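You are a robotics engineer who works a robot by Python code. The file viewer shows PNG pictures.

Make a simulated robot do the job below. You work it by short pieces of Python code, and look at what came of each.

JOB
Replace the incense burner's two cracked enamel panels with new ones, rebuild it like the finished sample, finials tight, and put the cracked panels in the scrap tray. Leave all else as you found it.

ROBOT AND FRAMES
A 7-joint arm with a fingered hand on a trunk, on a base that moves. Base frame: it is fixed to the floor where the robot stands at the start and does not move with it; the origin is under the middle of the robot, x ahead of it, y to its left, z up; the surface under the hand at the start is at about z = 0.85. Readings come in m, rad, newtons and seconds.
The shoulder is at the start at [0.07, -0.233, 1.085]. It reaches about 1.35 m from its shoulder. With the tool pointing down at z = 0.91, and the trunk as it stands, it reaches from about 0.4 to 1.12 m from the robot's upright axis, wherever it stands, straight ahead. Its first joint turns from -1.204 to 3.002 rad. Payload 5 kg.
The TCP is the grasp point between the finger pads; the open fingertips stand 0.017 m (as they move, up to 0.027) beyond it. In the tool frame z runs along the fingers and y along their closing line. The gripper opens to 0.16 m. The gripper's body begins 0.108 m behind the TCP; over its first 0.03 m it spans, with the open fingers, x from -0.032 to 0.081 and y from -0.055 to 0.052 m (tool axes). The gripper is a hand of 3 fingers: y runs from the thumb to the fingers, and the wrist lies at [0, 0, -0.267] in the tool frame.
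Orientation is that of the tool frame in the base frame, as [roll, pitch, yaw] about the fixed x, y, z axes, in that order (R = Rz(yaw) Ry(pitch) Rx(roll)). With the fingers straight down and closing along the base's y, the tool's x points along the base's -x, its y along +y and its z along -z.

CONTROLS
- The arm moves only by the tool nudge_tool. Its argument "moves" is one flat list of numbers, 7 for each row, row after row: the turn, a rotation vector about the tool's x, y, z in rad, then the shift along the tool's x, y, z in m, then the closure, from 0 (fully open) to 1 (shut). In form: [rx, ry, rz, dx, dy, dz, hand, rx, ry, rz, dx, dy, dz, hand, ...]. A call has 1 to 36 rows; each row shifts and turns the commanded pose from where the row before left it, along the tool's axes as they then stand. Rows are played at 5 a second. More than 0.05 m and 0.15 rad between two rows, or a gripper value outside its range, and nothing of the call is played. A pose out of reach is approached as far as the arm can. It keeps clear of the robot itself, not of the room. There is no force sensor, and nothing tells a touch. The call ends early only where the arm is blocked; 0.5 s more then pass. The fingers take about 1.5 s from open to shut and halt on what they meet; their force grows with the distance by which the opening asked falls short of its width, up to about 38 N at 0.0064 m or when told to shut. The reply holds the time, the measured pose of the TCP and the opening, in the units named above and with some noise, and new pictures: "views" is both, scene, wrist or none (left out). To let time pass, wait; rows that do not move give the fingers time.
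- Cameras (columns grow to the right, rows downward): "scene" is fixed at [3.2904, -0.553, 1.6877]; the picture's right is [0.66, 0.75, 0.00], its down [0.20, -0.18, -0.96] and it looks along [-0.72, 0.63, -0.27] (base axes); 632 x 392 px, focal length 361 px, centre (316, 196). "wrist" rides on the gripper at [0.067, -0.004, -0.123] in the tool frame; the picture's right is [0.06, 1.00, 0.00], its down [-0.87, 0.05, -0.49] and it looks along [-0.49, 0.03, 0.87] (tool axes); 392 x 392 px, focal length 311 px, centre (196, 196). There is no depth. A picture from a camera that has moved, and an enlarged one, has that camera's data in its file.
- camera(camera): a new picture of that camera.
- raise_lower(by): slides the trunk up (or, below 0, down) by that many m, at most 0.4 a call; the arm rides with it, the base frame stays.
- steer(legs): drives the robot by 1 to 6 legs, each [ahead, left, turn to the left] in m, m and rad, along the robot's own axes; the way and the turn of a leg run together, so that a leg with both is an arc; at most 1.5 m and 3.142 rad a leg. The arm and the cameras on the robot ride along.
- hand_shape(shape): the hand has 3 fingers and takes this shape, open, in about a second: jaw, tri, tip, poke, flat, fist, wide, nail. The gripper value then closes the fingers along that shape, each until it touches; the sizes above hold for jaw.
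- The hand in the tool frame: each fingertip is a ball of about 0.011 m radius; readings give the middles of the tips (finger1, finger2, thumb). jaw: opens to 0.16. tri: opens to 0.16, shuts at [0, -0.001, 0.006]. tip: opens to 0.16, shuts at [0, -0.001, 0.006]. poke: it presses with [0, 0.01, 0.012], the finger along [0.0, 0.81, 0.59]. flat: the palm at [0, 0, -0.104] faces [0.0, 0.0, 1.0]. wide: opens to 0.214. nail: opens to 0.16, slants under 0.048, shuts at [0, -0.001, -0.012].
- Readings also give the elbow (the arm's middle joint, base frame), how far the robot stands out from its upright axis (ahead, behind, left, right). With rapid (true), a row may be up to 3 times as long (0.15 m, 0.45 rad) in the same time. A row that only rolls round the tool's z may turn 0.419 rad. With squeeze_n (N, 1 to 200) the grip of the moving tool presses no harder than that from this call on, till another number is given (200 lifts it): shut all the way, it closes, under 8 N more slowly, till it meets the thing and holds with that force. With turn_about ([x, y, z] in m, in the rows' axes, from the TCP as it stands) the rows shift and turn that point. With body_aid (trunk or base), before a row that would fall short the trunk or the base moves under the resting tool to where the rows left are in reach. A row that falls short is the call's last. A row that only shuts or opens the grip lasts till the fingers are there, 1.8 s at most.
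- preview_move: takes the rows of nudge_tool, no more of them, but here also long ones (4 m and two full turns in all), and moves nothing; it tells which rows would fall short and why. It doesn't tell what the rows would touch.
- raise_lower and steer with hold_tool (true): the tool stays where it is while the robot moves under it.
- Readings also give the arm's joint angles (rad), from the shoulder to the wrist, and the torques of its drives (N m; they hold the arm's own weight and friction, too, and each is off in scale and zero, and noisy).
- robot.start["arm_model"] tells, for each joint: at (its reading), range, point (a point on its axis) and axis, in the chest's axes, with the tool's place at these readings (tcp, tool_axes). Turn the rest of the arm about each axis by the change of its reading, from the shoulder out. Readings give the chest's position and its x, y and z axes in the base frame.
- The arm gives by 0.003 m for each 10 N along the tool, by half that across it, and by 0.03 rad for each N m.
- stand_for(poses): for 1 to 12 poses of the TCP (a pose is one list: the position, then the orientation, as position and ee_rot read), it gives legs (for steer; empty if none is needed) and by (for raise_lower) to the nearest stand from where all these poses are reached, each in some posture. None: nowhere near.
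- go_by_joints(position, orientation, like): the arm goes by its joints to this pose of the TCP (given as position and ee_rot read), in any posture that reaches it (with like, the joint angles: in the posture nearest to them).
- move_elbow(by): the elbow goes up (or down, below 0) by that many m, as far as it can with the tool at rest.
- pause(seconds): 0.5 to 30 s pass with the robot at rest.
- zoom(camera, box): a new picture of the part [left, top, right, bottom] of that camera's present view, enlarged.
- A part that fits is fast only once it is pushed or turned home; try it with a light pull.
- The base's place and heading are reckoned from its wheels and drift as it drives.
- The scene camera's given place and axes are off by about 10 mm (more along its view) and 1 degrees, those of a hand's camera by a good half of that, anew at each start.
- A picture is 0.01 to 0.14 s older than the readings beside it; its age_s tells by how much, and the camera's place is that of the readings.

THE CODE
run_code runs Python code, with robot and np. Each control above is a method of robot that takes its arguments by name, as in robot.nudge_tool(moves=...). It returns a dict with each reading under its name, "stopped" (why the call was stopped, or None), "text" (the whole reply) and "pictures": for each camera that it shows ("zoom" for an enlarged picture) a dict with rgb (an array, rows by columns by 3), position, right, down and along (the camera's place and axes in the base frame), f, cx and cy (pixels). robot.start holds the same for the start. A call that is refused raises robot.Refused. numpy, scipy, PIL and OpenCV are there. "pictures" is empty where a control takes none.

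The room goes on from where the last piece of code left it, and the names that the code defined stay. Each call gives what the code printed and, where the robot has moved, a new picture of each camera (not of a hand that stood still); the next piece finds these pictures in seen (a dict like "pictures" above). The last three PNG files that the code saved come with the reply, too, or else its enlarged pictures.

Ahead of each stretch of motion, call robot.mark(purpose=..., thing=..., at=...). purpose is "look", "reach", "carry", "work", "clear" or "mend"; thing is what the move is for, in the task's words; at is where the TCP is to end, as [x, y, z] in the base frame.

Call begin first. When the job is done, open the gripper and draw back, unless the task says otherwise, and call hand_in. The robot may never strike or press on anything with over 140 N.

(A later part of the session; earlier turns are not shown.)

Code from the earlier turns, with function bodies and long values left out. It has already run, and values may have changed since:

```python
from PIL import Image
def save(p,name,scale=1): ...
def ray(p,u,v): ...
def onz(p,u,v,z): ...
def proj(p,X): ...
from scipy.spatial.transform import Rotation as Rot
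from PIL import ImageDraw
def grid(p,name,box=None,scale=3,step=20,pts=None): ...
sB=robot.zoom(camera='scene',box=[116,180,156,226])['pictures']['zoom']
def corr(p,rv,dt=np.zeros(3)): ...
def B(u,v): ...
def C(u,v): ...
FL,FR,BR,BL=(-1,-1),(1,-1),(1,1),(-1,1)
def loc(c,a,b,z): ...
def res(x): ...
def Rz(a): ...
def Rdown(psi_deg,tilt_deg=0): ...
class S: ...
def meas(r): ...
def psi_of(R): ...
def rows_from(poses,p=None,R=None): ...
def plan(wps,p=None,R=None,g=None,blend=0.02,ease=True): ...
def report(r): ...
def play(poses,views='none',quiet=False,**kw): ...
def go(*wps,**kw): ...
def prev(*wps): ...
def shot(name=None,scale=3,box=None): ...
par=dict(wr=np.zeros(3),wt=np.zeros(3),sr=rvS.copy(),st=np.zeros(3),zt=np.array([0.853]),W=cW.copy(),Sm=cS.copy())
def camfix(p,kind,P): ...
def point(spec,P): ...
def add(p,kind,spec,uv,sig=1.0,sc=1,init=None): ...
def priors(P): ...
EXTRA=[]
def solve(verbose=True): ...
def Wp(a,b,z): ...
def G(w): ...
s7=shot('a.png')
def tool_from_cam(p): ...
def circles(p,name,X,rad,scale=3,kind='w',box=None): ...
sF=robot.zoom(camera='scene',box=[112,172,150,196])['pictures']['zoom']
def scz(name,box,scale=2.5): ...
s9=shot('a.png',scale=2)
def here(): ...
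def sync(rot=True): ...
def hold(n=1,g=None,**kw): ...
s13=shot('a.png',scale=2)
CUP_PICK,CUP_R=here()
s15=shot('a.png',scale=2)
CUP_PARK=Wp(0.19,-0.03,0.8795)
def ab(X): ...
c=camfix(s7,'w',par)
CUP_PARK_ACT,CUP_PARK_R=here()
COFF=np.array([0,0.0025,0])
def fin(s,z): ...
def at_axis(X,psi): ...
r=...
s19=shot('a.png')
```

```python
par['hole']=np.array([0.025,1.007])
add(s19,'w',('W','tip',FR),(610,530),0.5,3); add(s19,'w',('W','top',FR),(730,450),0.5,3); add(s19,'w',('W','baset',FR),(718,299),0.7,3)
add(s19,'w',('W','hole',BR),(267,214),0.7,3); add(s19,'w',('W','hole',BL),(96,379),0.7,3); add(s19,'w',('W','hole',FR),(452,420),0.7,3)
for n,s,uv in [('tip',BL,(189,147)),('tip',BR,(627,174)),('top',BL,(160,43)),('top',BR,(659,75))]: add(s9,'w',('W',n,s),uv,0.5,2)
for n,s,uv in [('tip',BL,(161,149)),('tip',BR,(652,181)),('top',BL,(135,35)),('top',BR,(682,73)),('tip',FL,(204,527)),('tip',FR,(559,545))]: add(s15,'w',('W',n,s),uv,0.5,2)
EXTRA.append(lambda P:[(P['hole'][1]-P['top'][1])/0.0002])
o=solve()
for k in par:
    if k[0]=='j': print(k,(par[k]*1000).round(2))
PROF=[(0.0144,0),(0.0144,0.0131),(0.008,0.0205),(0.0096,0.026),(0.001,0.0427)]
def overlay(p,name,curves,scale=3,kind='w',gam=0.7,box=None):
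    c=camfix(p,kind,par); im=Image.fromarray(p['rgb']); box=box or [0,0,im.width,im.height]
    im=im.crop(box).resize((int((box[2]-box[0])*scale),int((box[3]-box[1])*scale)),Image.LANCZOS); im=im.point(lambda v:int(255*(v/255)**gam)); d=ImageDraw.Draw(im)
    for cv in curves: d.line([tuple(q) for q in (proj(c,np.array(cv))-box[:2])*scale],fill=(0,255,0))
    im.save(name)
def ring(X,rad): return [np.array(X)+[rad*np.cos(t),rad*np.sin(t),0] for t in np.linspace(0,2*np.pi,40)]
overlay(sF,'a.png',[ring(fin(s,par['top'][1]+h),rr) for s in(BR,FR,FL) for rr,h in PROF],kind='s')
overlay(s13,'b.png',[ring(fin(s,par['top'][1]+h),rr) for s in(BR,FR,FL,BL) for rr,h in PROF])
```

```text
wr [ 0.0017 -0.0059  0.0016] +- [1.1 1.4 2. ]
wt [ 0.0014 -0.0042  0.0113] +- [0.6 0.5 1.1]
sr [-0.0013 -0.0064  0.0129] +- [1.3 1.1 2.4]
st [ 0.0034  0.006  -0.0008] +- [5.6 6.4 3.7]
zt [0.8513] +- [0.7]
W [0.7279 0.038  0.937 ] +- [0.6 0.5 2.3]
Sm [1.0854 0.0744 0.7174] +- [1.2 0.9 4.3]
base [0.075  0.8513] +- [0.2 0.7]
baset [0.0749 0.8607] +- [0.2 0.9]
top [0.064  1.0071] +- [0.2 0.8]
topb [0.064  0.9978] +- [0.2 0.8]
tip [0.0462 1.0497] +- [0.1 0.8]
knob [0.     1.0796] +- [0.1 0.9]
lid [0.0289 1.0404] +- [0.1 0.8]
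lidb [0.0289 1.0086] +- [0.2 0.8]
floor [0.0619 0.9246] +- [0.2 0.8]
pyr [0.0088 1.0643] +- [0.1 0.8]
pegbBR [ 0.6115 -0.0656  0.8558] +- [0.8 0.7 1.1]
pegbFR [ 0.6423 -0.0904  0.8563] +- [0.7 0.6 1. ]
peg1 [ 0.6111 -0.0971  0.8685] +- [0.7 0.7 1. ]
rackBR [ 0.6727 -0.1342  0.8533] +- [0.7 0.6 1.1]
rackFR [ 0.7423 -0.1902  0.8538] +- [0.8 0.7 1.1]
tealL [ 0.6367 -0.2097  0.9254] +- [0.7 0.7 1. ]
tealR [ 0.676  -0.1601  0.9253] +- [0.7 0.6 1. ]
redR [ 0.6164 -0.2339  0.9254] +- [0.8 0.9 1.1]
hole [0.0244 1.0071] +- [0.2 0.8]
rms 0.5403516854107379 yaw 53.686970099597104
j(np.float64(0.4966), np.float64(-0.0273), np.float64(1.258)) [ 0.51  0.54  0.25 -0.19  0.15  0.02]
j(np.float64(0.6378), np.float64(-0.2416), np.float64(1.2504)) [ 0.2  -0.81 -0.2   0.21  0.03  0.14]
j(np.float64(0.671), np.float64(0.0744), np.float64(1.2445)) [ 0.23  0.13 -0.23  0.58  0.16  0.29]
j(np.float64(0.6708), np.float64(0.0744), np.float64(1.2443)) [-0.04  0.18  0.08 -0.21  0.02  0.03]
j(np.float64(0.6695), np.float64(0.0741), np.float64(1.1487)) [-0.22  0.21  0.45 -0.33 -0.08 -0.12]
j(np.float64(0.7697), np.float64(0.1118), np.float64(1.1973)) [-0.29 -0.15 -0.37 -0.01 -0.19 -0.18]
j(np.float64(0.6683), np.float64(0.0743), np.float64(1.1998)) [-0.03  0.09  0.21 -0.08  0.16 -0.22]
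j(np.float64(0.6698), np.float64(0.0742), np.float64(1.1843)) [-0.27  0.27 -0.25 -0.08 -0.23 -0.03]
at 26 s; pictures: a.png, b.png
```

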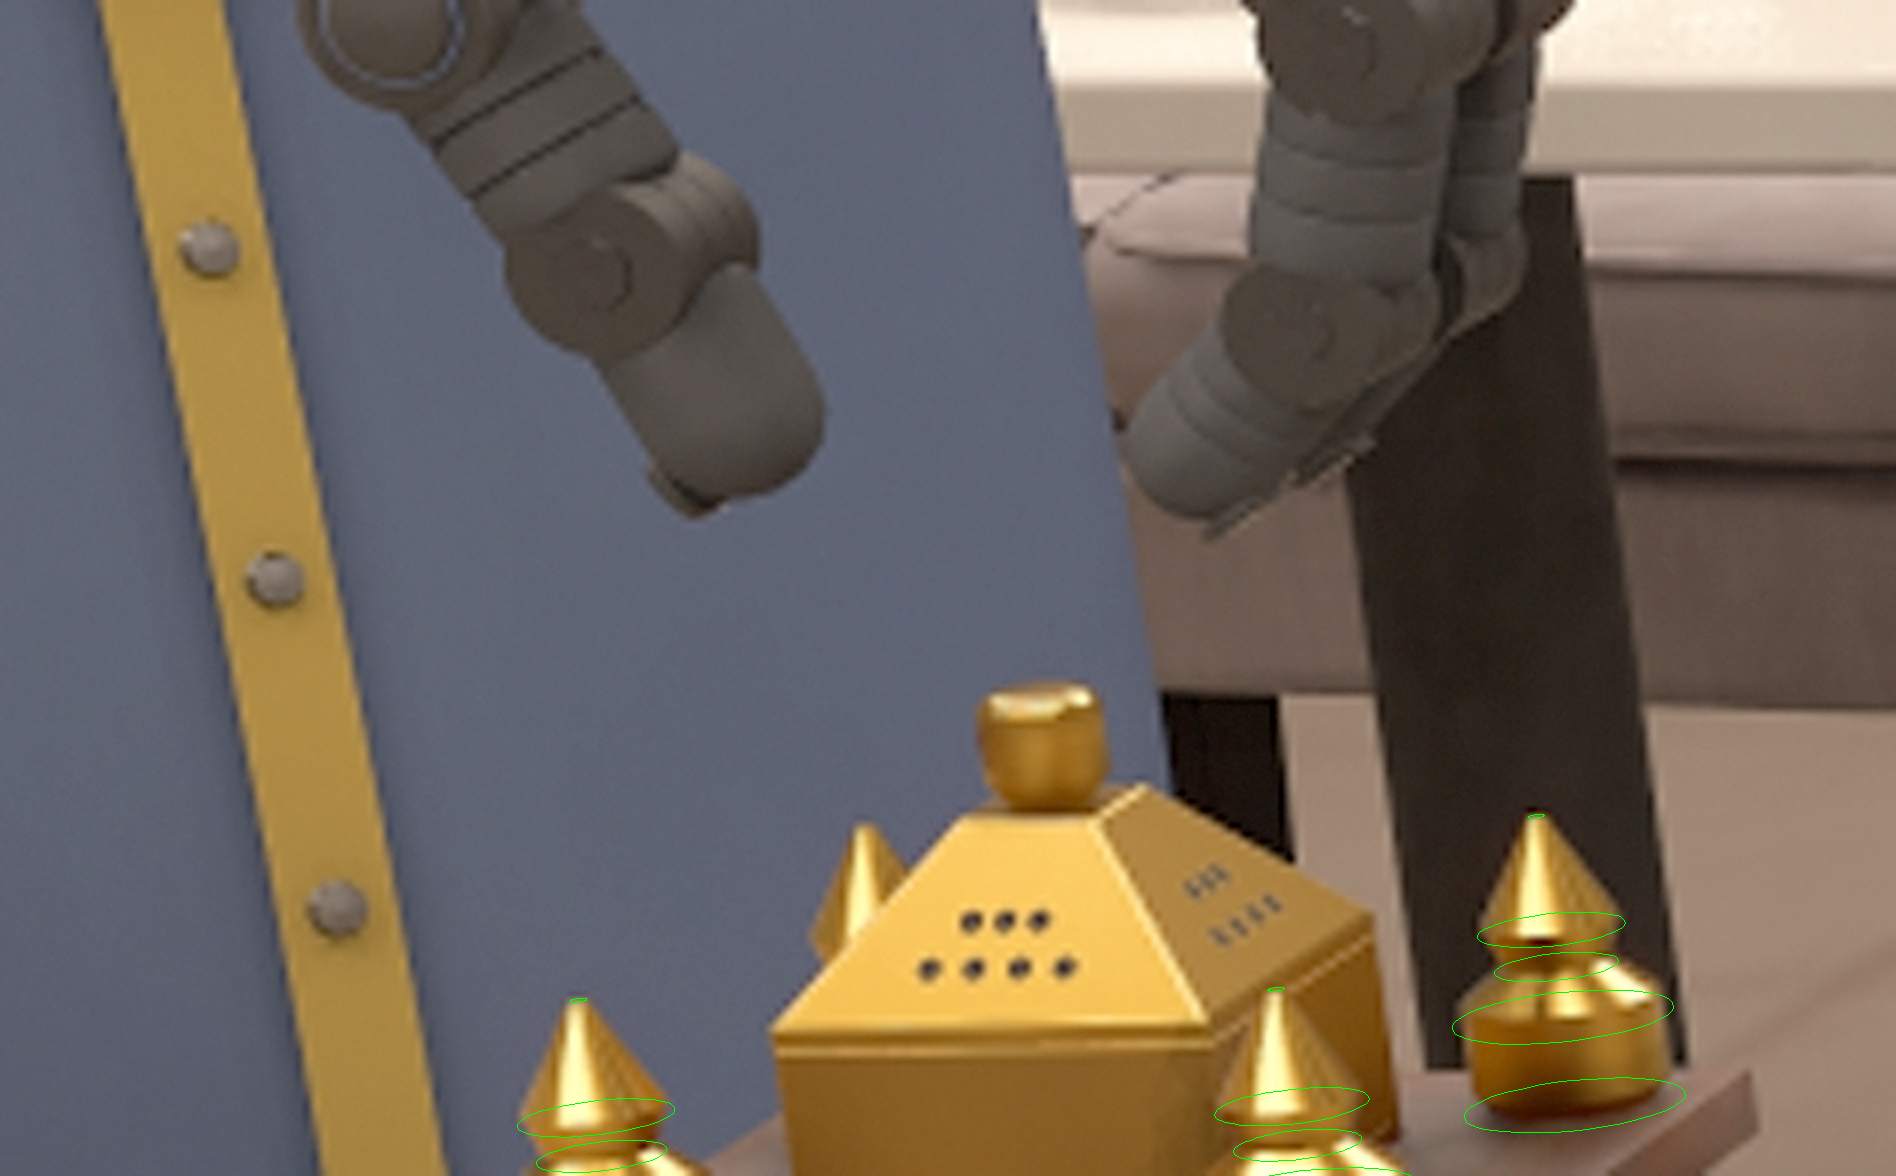

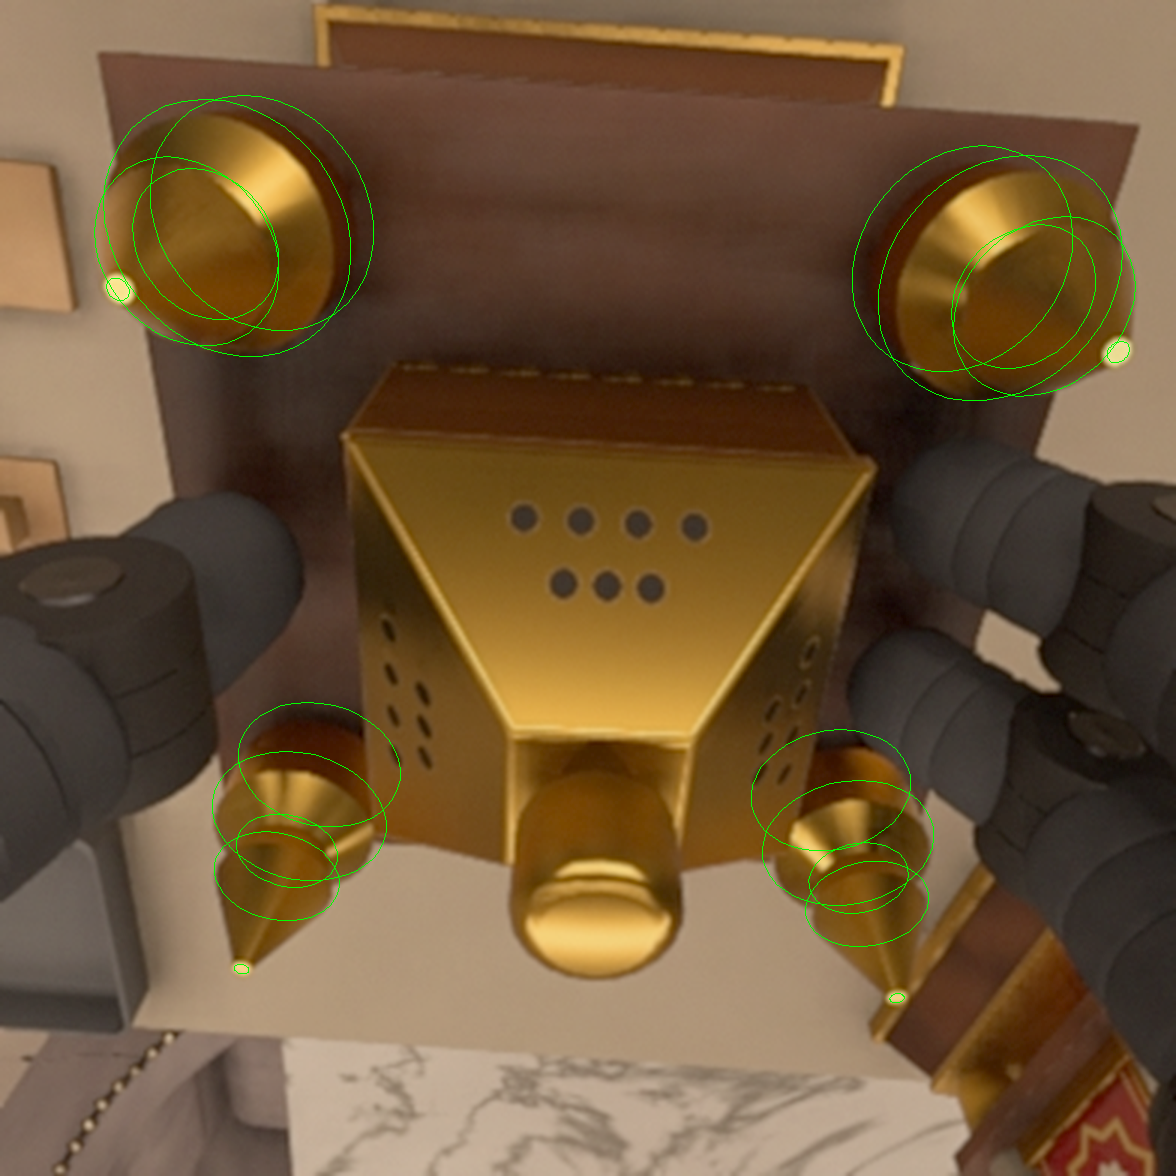

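```python
PROF=[(0.0132,0.001),(0.0132,0.0155),(0.0075,0.022),(0.009,0.027),(0.0012,0.0427)]
COFF=np.array([0,0.003,0]); YW=np.degrees(par['W'][2])
ZF=par['top'][1]+0.018
sync()
S.psi=-78
r=go(dict(**at_axis(fin(FR,ZF+0.012),S.psi),v=0.018),dict(**at_axis(fin(FR,ZF),S.psi),v=0.008,g=G(0.04)),quiet=True); print((here()[0]-S.p).round(4))
r=hold(1,g=1.0,squeeze_n=30); print(r['fingertips'],(here()[0]-S.p).round(4))
s20=shot('a.png',scale=2)
BOX=[116,180,156,210]
k0=robot.zoom(camera='scene',box=BOX)['pictures']['zoom']
def twist(deg,dz=0.0,step=0.4,first=None,last=None,g=None,quiet=False,**kw):
    """roll about the finial's axis; deg>0 anticlockwise from above; dz up"""
    a=abs(np.radians(deg)); pre=list(first or []); post=list(last or [])
    rem=a-sum(pre)-sum(post); n=int(np.ceil(rem/step-1e-9)); inc=pre+[rem/n]*n+post
    g=S.g if g is None else g; mv=[]; p,R=S.p.copy(),S.R.copy()
    for d in inc:
        th=-np.sign(deg)*d; s=np.array([0,0,-dz*d/a]); mv+=[0,0,float(th),0,0,float(s[2]),float(g)]
        c=p+R@(COFF+s); R=R@Rz(th); p=c-R@COFF
    r=robot.nudge_tool(moves=mv,turn_about=[float(v) for v in COFF],views='none',**kw)
    S.p,S.R,S.g,S.last=p,R,g,r; S.psi+=deg
    if r['stopped']: print(r['text']); report(r); raise RuntimeError('stopped')
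    if not quiet: report(r)
    return r
robot.mark(purpose='work',thing='first finial (unscrew)',at=list(S.p))
r=twist(90,dz=0.0005,step=0.3,first=[0.08,0.15]); print(r['fingertips'],r['joint torques'],(here()[0]-S.p).round(4))
s21=shot('b.png',scale=2)
k1=robot.zoom(camera='scene',box=BOX)['pictures']['zoom']
def stack(ps,name,box=None,scale=2,cols=1):
    ims=[Image.fromarray(p['rgb']) for p in ps]; box=box or (0,0,ims[0].width,ims[0].height)
    w,h=int((box[2]-box[0])*scale),int((box[3]-box[1])*scale); rows=-(-len(ims)//cols); im=Image.new('RGB',(w*cols,h*rows))
    for i,x in enumerate(ims): im.paste(x.crop(box).resize((w,h),Image.LANCZOS),((i%cols)*w,(i//cols)*h))
    im.save(name)
stack([k0,k1],'c.png')
```

```text
sync [ 0.1 -0.1 -0.4] [ 0.03 -0.23  0.3 ]
[-0.0016 -0.0026  0.0005]
t 29.4 stopped None pos [0.787  0.0463 1.0249] err mm [-2.6 -0.9 -0.2] roterr [ 0.09 -0.13 -0.13] psi -78.1 w 0.0131 q [2.304, 0.161, -2.084, 1.536, -1.229, 0.726, 2.677]
[[0.0151, 0.0151, 0.0051], [-0.0161, 0.0138, 0.0051], [0.0009, -0.0155, 0.0026]] [-0.0022 -0.0018 -0.0011]
shot 20
t 31.2 stopped None pos [0.7924 0.0439 1.0252] err mm [-0.7 -1.  -0.4] roterr [0.14 0.32 0.01] psi 12.0 w 0.0126 q [2.4, 0.106, -2.258, 1.557, -1.012, 0.829, 1.187]
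[[0.0151, 0.0151, 0.0051], [-0.0161, 0.0138, 0.0051], [0.0009, -0.0155, 0.0026]] [69.64, 5.54, 13.84, -9.63, -0.03, 1.98, 0.19] [-0.0004 -0.0016 -0.0013]
shot 21
at 31 s; pictures: scene, wrist, a.png, b.png, c.png
```

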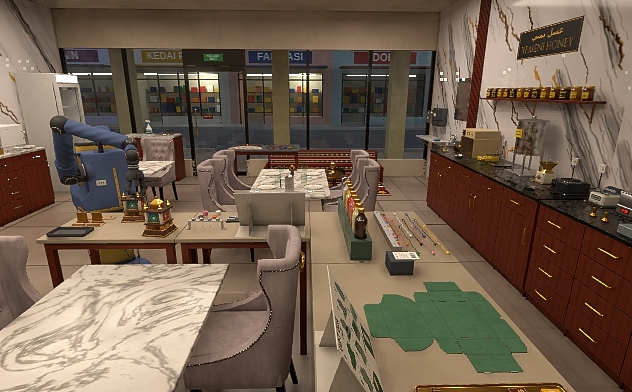

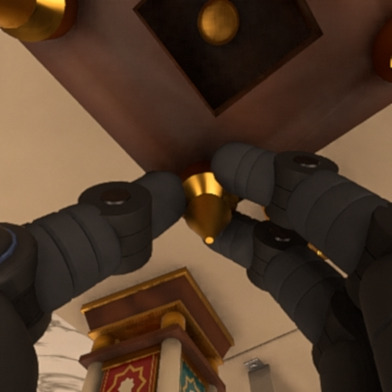

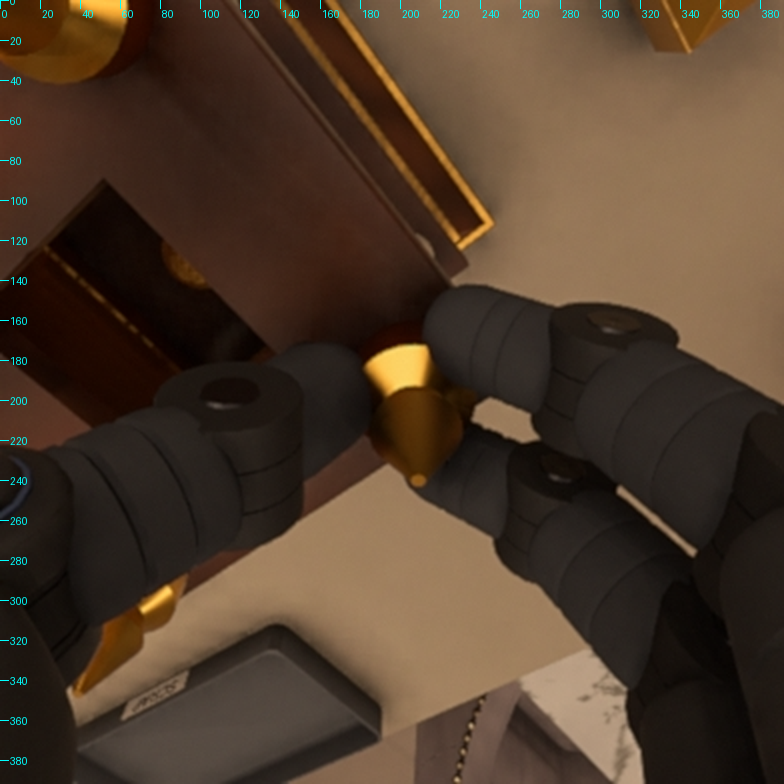

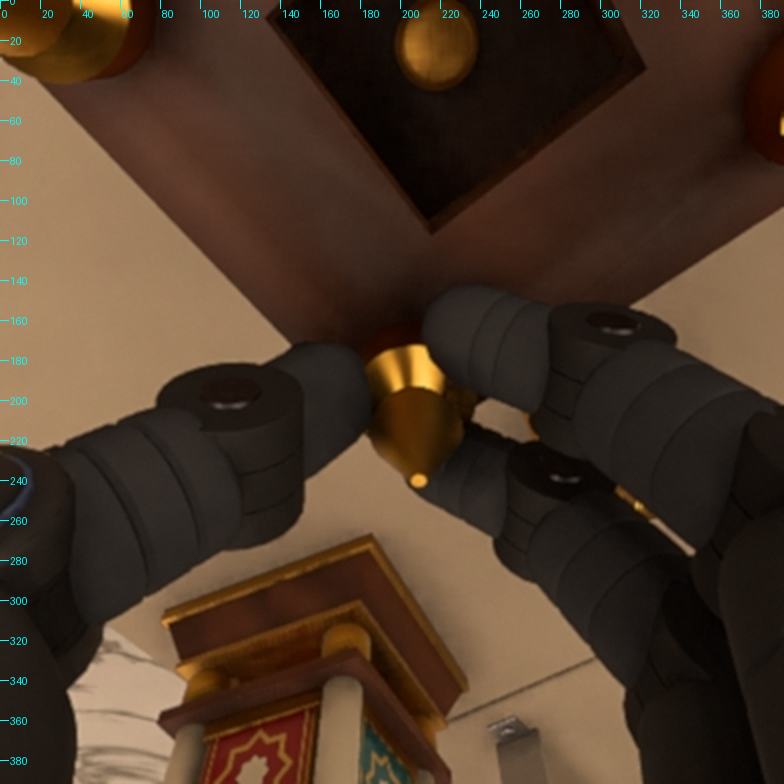

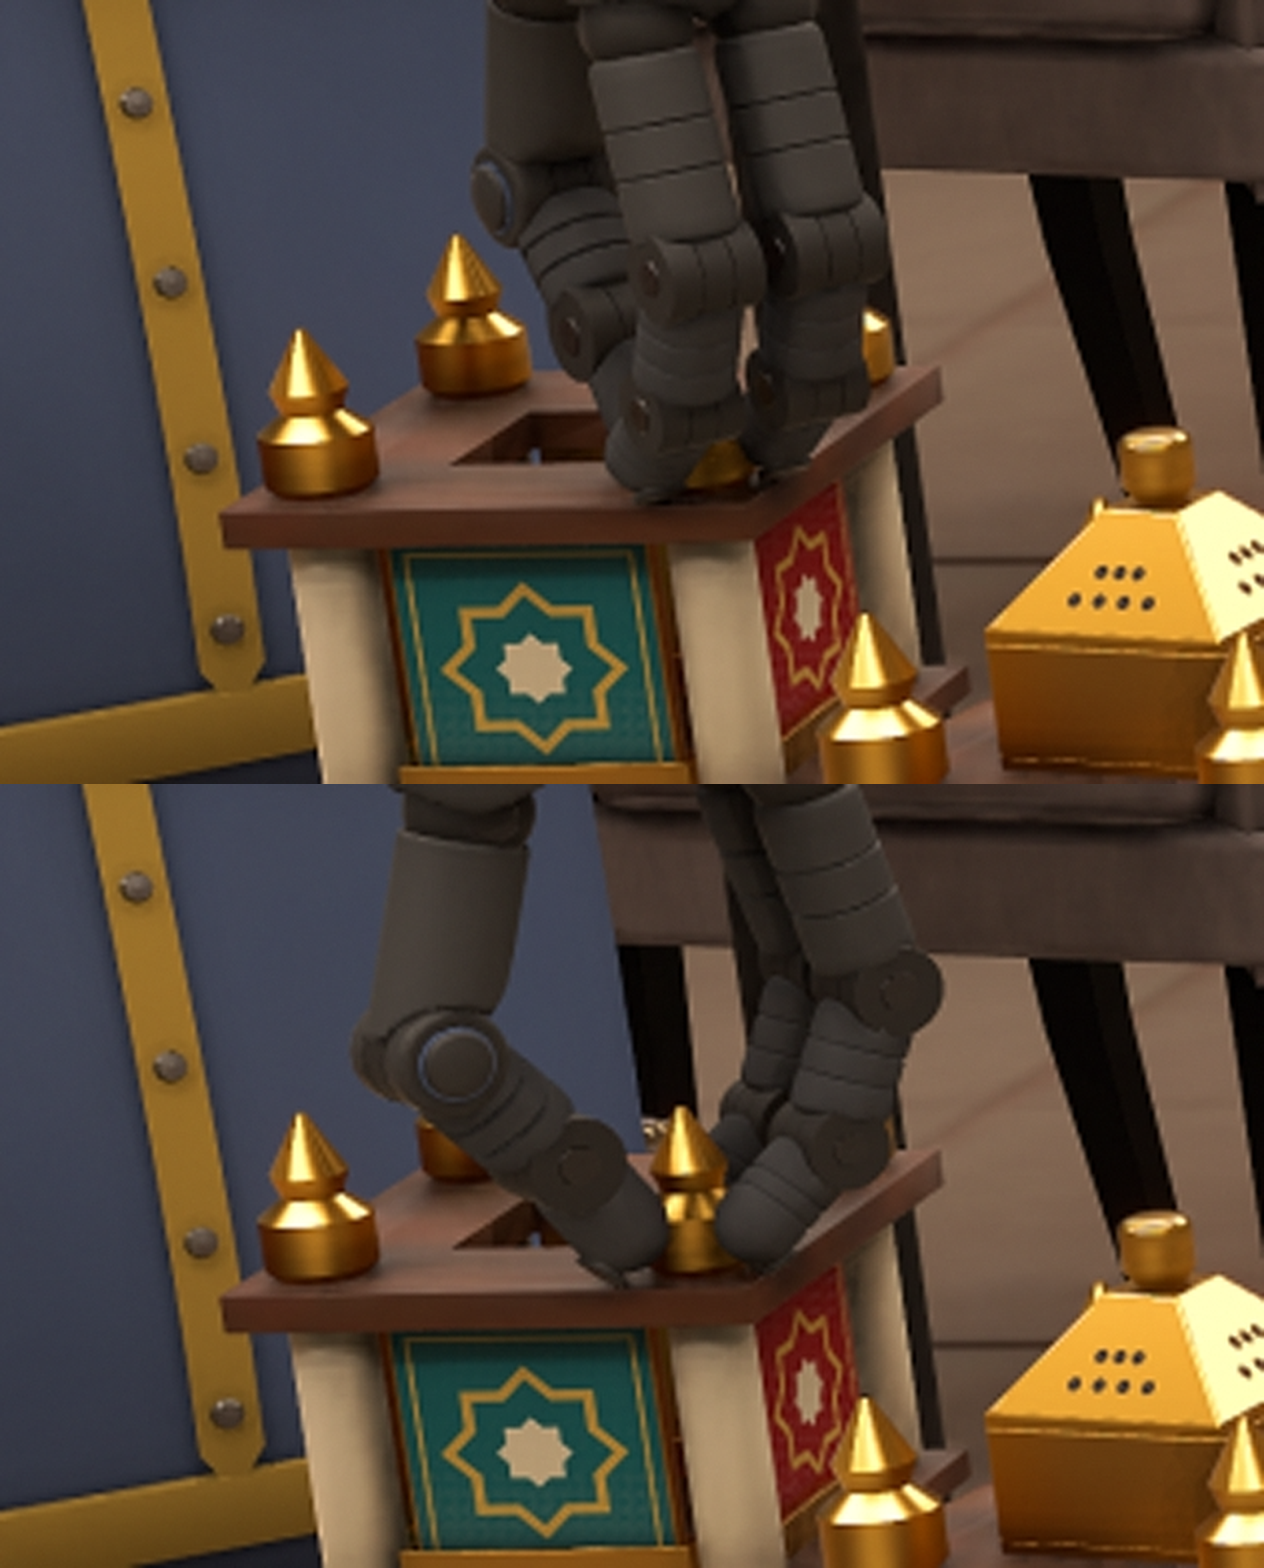

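```python
def tipz(p,X,show=None):
    """height of a finial's tip near X from the top edge of its bright blob in a scene zoom"""
    c=camfix(p,'s',par); u,v=proj(c,X)[0]; u0,v0=int(u),int(v)
    win=p['rgb'][v0-30:v0+14,u0-9:u0+9].astype(float); y=(win[...,0]-win[...,2]).max(1)
    th=90; i=np.argmax((y>th)&(np.roll(y,-1)>th)&(np.roll(y,-2)>th)); f=(y[i]-th)/(y[i]-y[i-1]+1e-9); vv=v0-30+i+0.5-f
    dv=proj(c,X+[0,0,0.001])[0][1]-v
    return (vv-v)/dv
for s in (FL,FR,BL,BR): print(s,[round(tipz(p,fin(s,par['tip'][1])),2) for p in (sB,sF,k0,k1)])
def intool(p,u,v,ztool=None,zw=None):
    c=camfix(p,'w',par); tp,tR=tool_from_cam(p); o,d=ray(c,u,v)
    if zw is not None: return tR.T@(o+d*(zw-o[2])/d[2]-tp)
    o=tR.T@(o-tp); d=tR.T@d; return o+d*(ztool-o[2])/d[2]
print(intool(s20,418/2,480/2,zw=par['tip'][1]),intool(s21,419/2,481/2,zw=par['tip'][1]))
print(onz(camfix(s20,'w',par),209,240,par['tip'][1]),onz(camfix(s21,'w',par),209.5,240.5,par['tip'][1]),fin(FR,par['tip'][1]))
z=shot('a.png',box=[160,150,260,250]); scz('b.png',[128,189,146,200],2.5);
```

```text
(-1, -1) [np.float64(-0.89), np.float64(-0.33), np.float64(-0.57), np.float64(-0.38)]
(1, -1) [np.float64(21.91), np.float64(12.72), np.float64(5.99), np.float64(0.03)]
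(-1, 1) [np.float64(-0.75), np.float64(-0.15), np.float64(-0.46), np.float64(36.32)]
(1, 1) [np.float64(-0.55), np.float64(-0.07), np.float64(-40526779234.11), np.float64(6.02)]
[ 0.00049237  0.00485088 -0.02573999] [ 1.78577734e-05  5.06688109e-03 -2.53879748e-02]
[0.79193331 0.04684828 1.04969098] [0.79172974 0.04823204 1.04969098] [0.79248927 0.04785682 1.04969098]
shot 22
at 31 s; pictures: a.png, b.png
```

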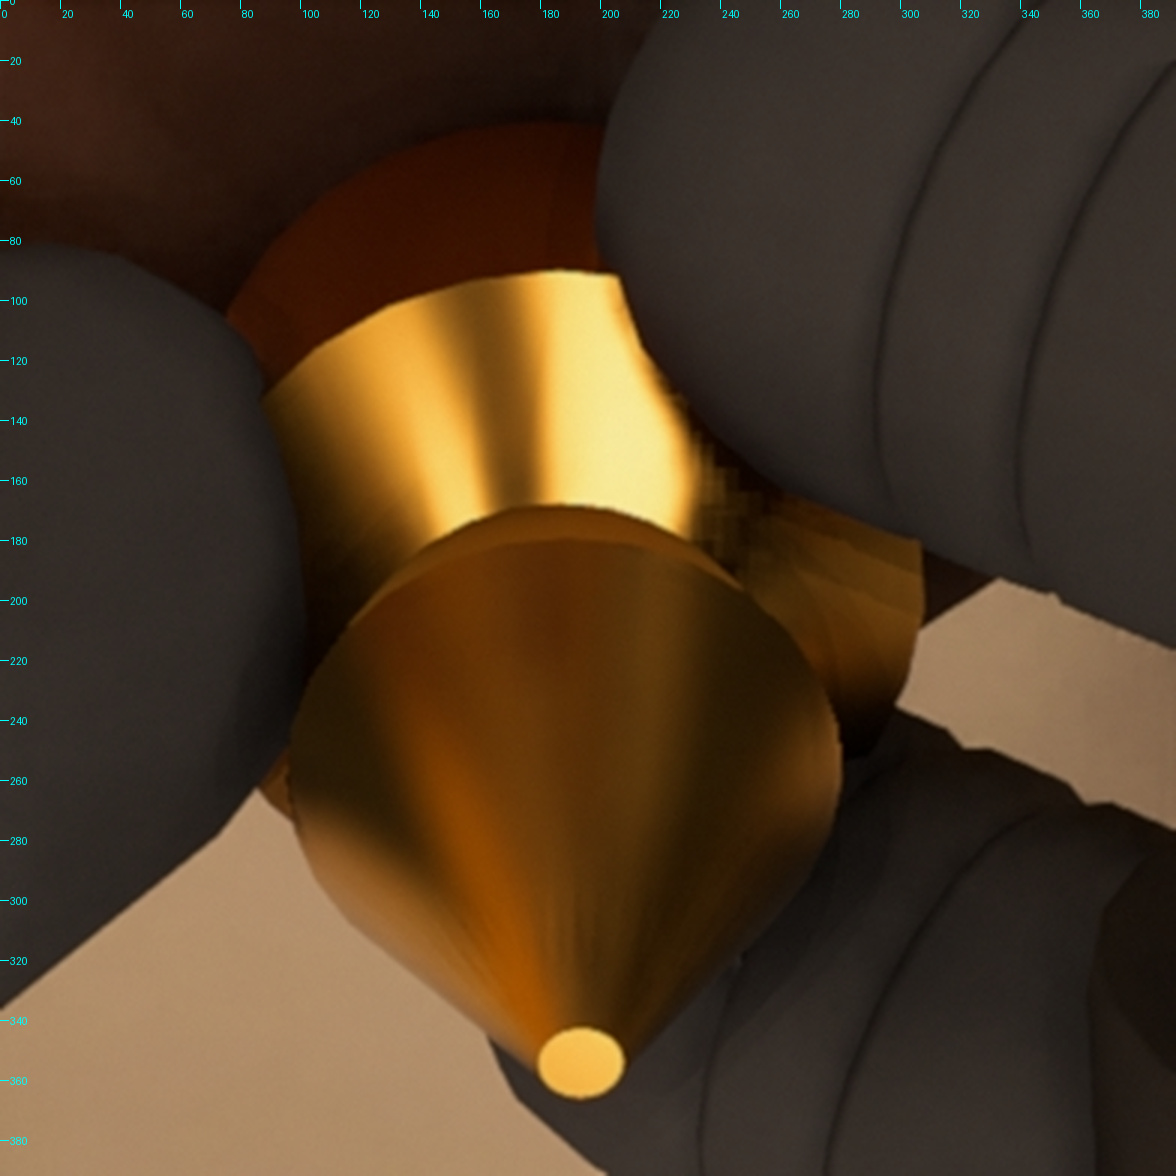

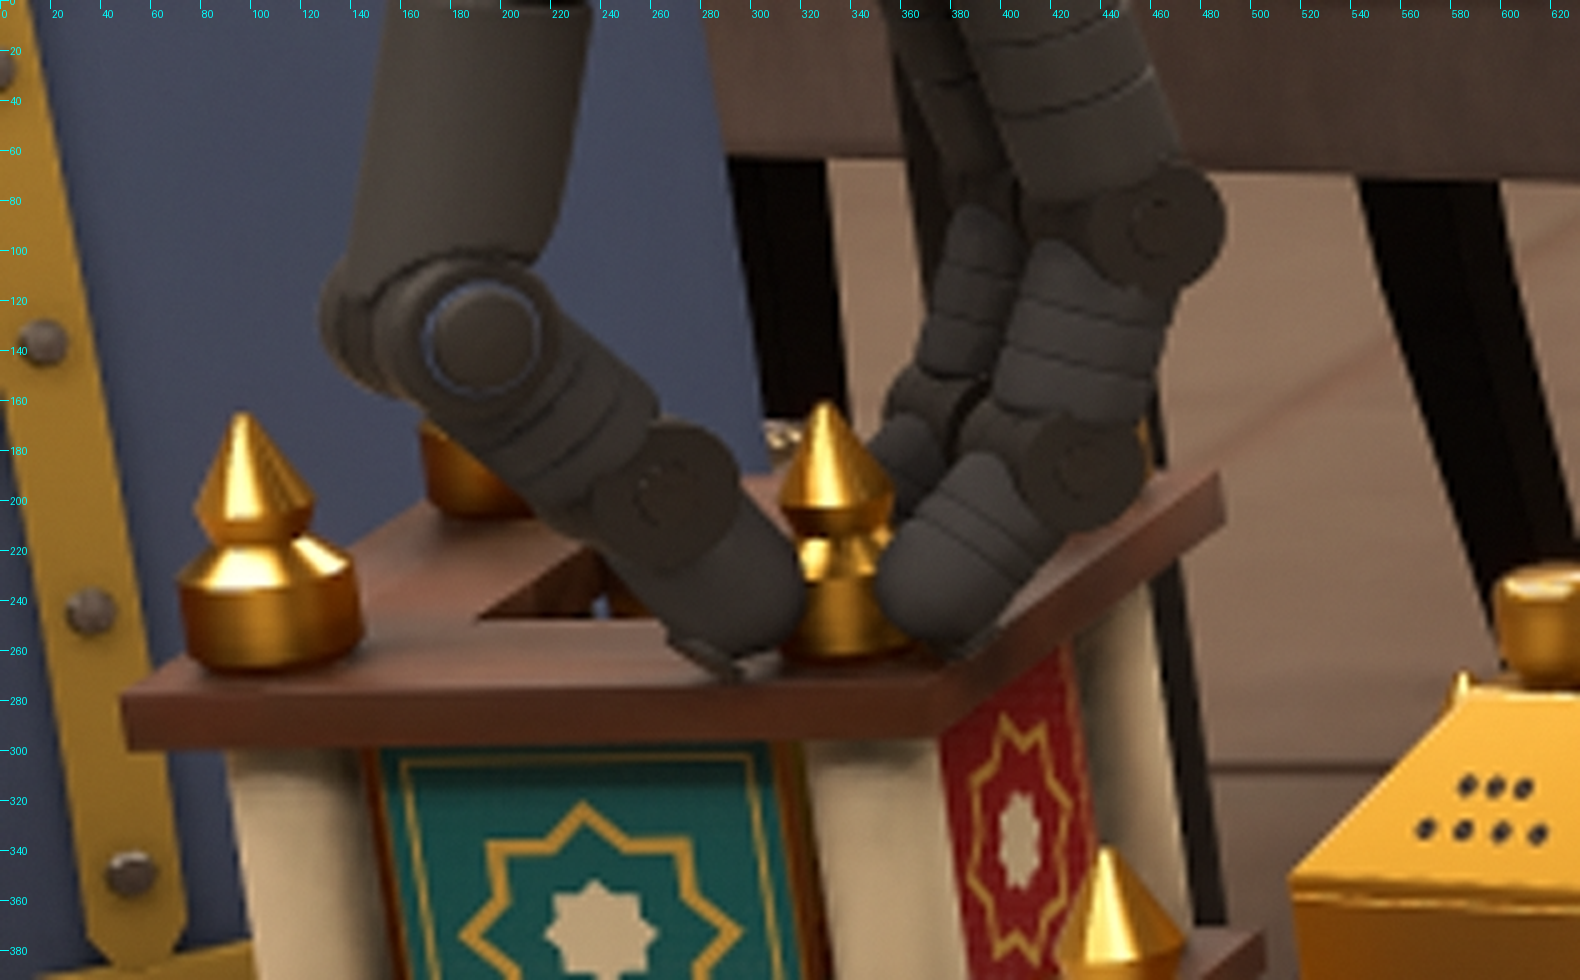

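```python
KEY='fingertips at the last pose, as now bent (base frame)'
rng=np.random.default_rng(0)
def cmdpos(n=4):
    """the commanded TCP, from previews of mirrored poses (nothing moves)"""
    out=[]
    for i in range(n):
        d=rng.uniform(-0.001,0.001,3); th=rng.uniform(-0.3,0.3)
        a=np.array(robot.preview_move(moves=[0,0,th,*d,S.g])[KEY]).mean(0)
        b=np.array(robot.preview_move(moves=[0,0,th-np.pi,*d,S.g])[KEY]).mean(0)
        out.append((a+b)/2-S.R@d-S.R[:,2]*np.mean(np.array(S.last['fingertips'])[:,2]))
    return np.mean(out,0),np.std(out,0)
cp,sd=cmdpos(6); print('cmd-S.p',((cp-S.p)*1000).round(2),(sd*1000).round(2),'actual-S.p',((here()[0]-S.p)*1000).round(2))
a=np.array(robot.preview_move(moves=[0,0,0,0,0,0,1])[KEY]); b=np.array(robot.preview_move(moves=[0,0,0,0,0,2.0,1])[KEY]); c=np.array(robot.preview_move(moves=[0,0,0,2.0,0,0,1])[KEY])
print((b-a).mean(0)/2,S.R[:,2],here()[1][:,2]); print((c-a).mean(0)/2,S.R[:,0],here()[1][:,0])
```

```text
cmd-S.p [-2.02 -0.81 -0.97] [0.16 0.11 0.25] actual-S.p [-0.43 -1.61 -1.28]
Traceback (most recent call last):
  File "code25", line 13, in <module>
    a=np.array(robot.preview_move(moves=[0,0,0,0,0,0,1])[KEY]); b=np.array(robot.preview_move(moves=[0,0,0,0,0,2.0,1])[KEY]); c=np.array(robot.preview_move(moves=[0,0,0,2.0,0,0,1])[KEY])
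                                                                           ~~~~~~~~~~~~~~~~~~^^^^^^^^^^^^^^^^^^^^^^^^^
Refused: 2.0 is not a number from -1.5 to 1.5
at 31 s; pictures: scene, wrist
```

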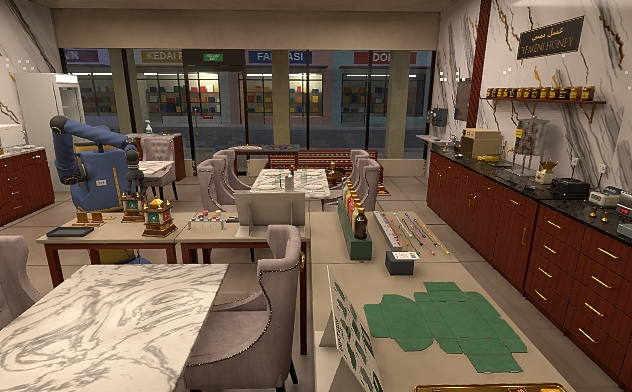

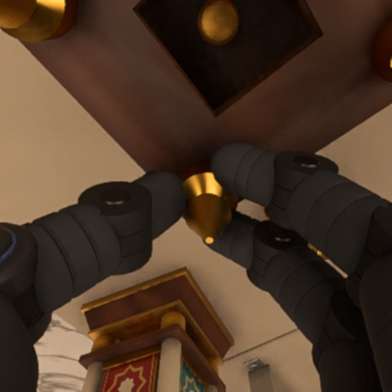

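```python
def csync(n=4,verbose=True):
    f=lambda m:np.array(robot.preview_move(moves=m+[S.g])[KEY]).mean(0)
    zx=(f([0,0,0,0,0,1.4])-f([0,0,0,0,0,-1.4]))/2.8; xx=(f([0,0,0,1.4,0,0])-f([0,0,0,-1.4,0,0]))/2.8
    zx/=np.linalg.norm(zx); xx-=zx*(xx@zx); xx/=np.linalg.norm(xx); R=np.array([xx,np.cross(zx,xx),zx]).T
    dR=np.degrees(Rot.from_matrix(R@S.R.T).as_rotvec()); S.R=R
    cp,sd=cmdpos(n); 
    if verbose: print('csync',((cp-S.p)*1000).round(1),dR.round(2),'actual-cmd',((here()[0]-cp)*1000).round(1))
    S.p=cp
csync()
COFF=np.array([0,0.005,0])
t=at_axis(fin(FR,S.p[2]+0.0005),S.psi); print((t['p']-S.p)*1000)
# take the small centring step with the first part of the turn
t=at_axis(fin(FR,S.p[2]+0.0005),S.psi+8); S.psi+=8
r=play([(t['p'],t['R'],1.0)],quiet=True)
r=twist(105,dz=0.0007,step=0.4,last=[0.2]); print(r['fingertips'],r['joint torques'],(here()[0]-S.p).round(4))
s23=shot('a.png',scale=2); k2=robot.zoom(camera='scene',box=BOX)['pictures']['zoom']
r=twist(120,dz=0.001,step=0.4,first=[0.2],last=[0.2]); print(r['text'],(here()[0]-S.p).round(4))
s24=shot('b.png',scale=2); k3=robot.zoom(camera='scene',box=BOX)['pictures']['zoom']
stack([k2,k3],'c.png')
for s in (FL,FR): print(s,[round(tipz(p,fin(s,par['tip'][1])),2) for p in (k1,k2,k3)])
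```

```text
csync [-1.9 -0.8 -0.8] [-0.12  0.08 -0.19] actual-cmd [ 1.5 -0.8 -0.5]
[ 2.32748875 -1.17831672  0.5       ]
t 33.4 stopped None pos [0.7955 0.0501 1.0253] err mm [-1.1 -0.6 -0.7] roterr [0.1  0.25 0.34] psi 125.3 w 0.0115 q [2.536, -0.026, -2.531, 1.587, -0.562, 0.953, -0.559]
[[0.0153, 0.0163, 0.0052], [-0.0147, 0.0128, 0.0059], [0.0003, -0.0136, 0.0033]] [67.41, 13.97, 4.79, -15.36, -0.28, -1.25, 0.29] [-0.0015  0.0006 -0.001 ]
shot 23
t 35.1 stopped None pos [0.7863 0.0492 1.0241] err mm [-1.7 -0.8 -2.9] roterr [-0.02  0.36  0.09] psi -114.9 w 0.0118 q [2.562, -0.04, -2.562, 1.613, -0.494, 0.955, -2.601]
t: 35.1
position: [0.7863, 0.0492, 1.0241]
ee_rot: [-3.136, 0.003, 1.136]
gripper_width: 0.0118
shape: jaw
fingertips: [[0.0153, 0.0149, 0.005], [-0.0147, 0.0128, 0.0059], [-0.0002, -0.0146, 0.0027]]
joint angles: [2.562, -0.04, -2.562, 1.613, -0.494, 0.955, -2.601]
joint torques: [67.89, 12.6, 7.13, -16.3, 0.4, -1.33, 0.23]
elbow: [0.3996, -0.1894, 1.5375]
joints allow a turn about the tool's z of: [5.934, -0.349]
trunk travel left (down, up): [-0.475, 0.465]
robot x, y, heading: [0.0004, 0.0002, 0.003]
stands out: [0.861, 0.28, 0.28, 0.312]
chest position: [0.0047, -0.0021, 1.0852]
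chest axes: [[1.0, -0.0001, -0.0043], [0.0001, 1.0, 0.0017], [0.0043, -0.0017, 1.0]] [-0.0009 -0.0004 -0.0023]
shot 24
(-1, -1) [np.float64(-0.38), np.float64(-0.33), np.float64(-0.39)]
(1, -1) [np.float64(0.03), np.float64(0.28), np.float64(8.06)]
at 35 s; pictures: scene, wrist, a.png, b.png, c.png
```

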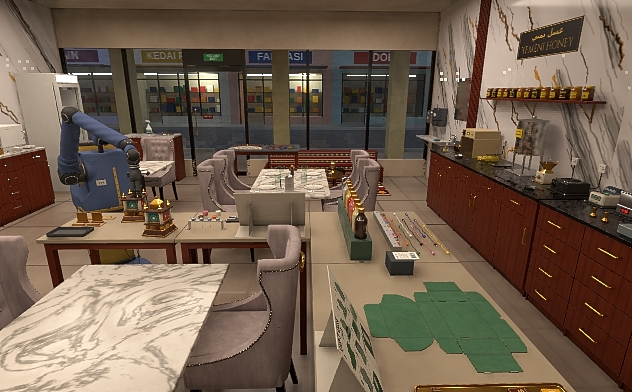

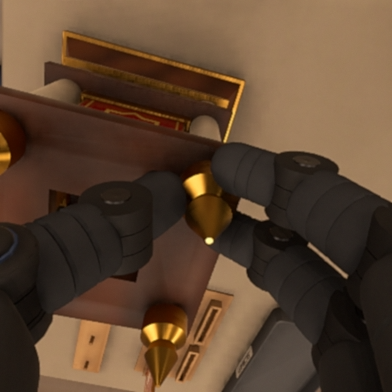

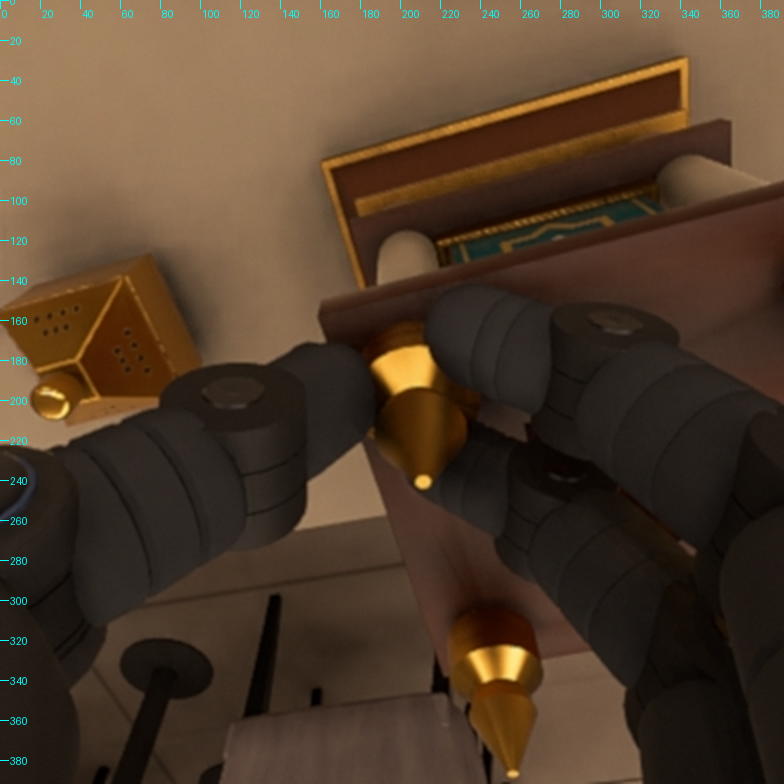

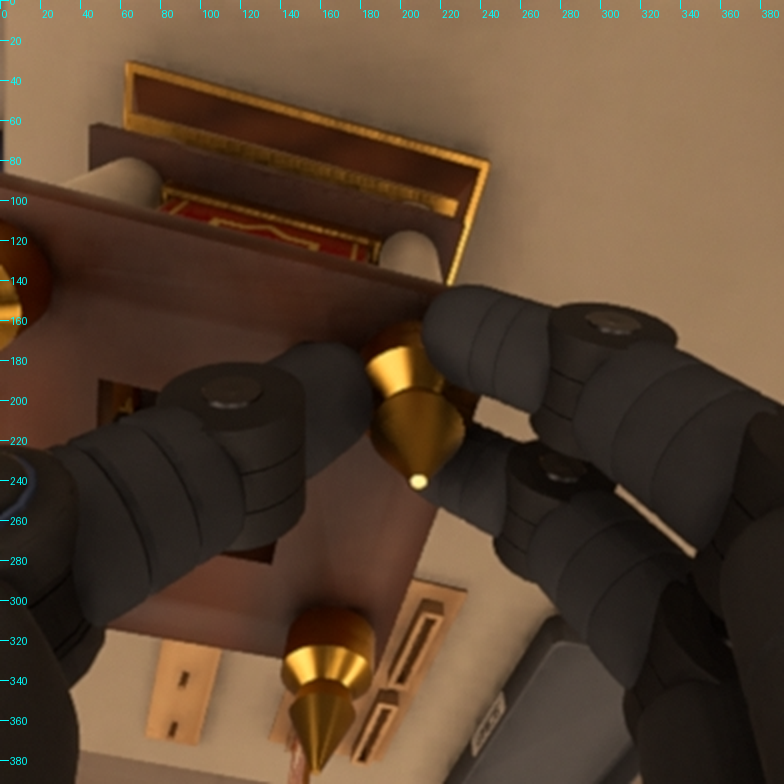

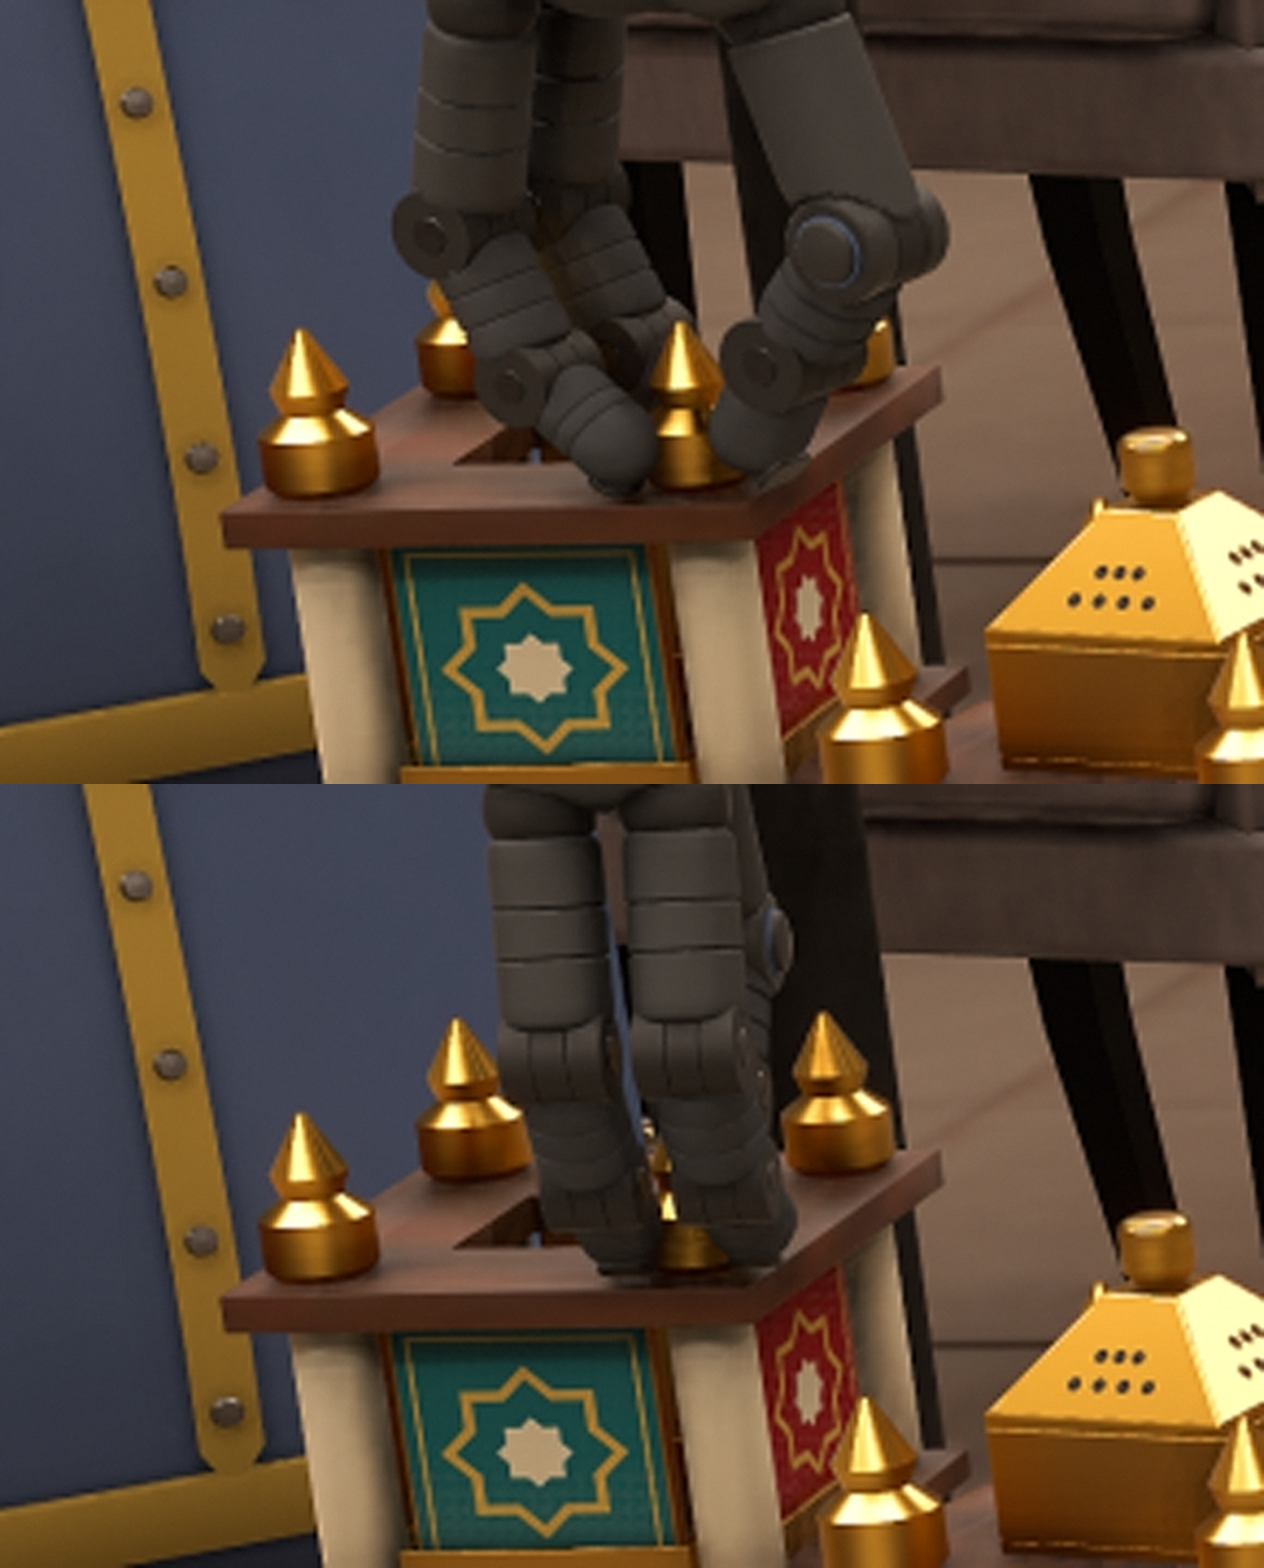

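```python
def tipspec(s,dz): return lambda P:loc(P['W'],s[0]*P['tip'][0],s[1]*P['tip'][0],P['tip'][1]+dz)
for p,uv,dz in((s20,(418,480),0),(s21,(419,481),.0003),(s23,(423,482),.00065),(s24,(419,482),.0011)): add(p,'w',tipspec(FR,dz),uv,0.5,2)
for n,s,uv in [('top',FR,(318,315)),('baset',FR,(321,163)),('baset',FL,(689,59)),('tip',BR,(513,774))]: add(s23,'w',('W',n,s),uv,0.7,2)
for n,s,uv in [('baset',FR,(490,163)),('baset',BR,(125,63)),('hole',BR,(97,379)),('hole',FL,(275,563))]: add(s24,'w',('W',n,s),uv,0.7,2)
for n,s,uv in [('hole',FR,(431,235)),('hole',BR,(647,69)),('hole',FL,(265,19))]: add(s21,'w',('W',n,s),uv,0.7,2)
o=solve(); YW=np.degrees(par['W'][2]); print(fin(FR,0))
csync()
print((at_axis(fin(FR,S.p[2]),S.psi)['p']-S.p)*1000)
```

```text
wr [ 0.0015 -0.0049  0.0005] +- [1.  1.1 1.6]
wt [ 0.0008 -0.0045  0.0113] +- [0.3 0.4 0.8]
sr [-0.0011 -0.0065  0.0144] +- [1.3 1.1 2.2]
st [ 0.0011  0.01   -0.001 ] +- [4.8 5.9 3.6]
zt [0.8515] +- [0.7]
W [0.7271 0.0377 0.939 ] +- [0.2 0.2 1.8]
Sm [1.0841 0.0747 0.7191] +- [1.  0.7 4.1]
base [0.0749 0.8515] +- [0.2 0.7]
baset [0.0748 0.8613] +- [0.2 0.9]
top [0.0639 1.0072] +- [0.1 0.8]
topb [0.0639 0.998 ] +- [0.1 0.8]
tip [0.0461 1.0498] +- [0.1 0.8]
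knob [-0.      1.0797] +- [0.1 0.8]
lid [0.0289 1.0406] +- [0.1 0.8]
lidb [0.0288 1.0088] +- [0.2 0.8]
floor [0.0618 0.9248] +- [0.2 0.8]
pyr [0.0088 1.0644] +- [0.1 0.8]
pegbBR [ 0.6111 -0.066   0.8561] +- [0.6 0.5 1.1]
pegbFR [ 0.6419 -0.0906  0.8565] +- [0.5 0.5 1. ]
peg1 [ 0.6107 -0.0974  0.8687] +- [0.5 0.5 1. ]
rackBR [ 0.6723 -0.1344  0.8535] +- [0.5 0.5 1.1]
rackFR [ 0.742  -0.1902  0.8541] +- [0.8 0.6 1.1]
tealL [ 0.6365 -0.2099  0.9255] +- [0.6 0.6 1. ]
tealR [ 0.6757 -0.1603  0.9254] +- [0.5 0.5 1. ]
redR [ 0.6162 -0.234   0.9256] +- [0.7 0.8 1.1]
hole [0.0245 1.0073] +- [0.1 0.8]
rms 0.5605218453912096 yaw 53.80217402630736
[0.79158482 0.04772647 0.        ]
csync [-0.  -0.  -0.1] [0.   0.   0.03] actual-cmd [-0.8 -0.4 -2.1]
[-0.8743232  -0.09186753  0.        ]
at 35 s; pictures: scene, wrist
```

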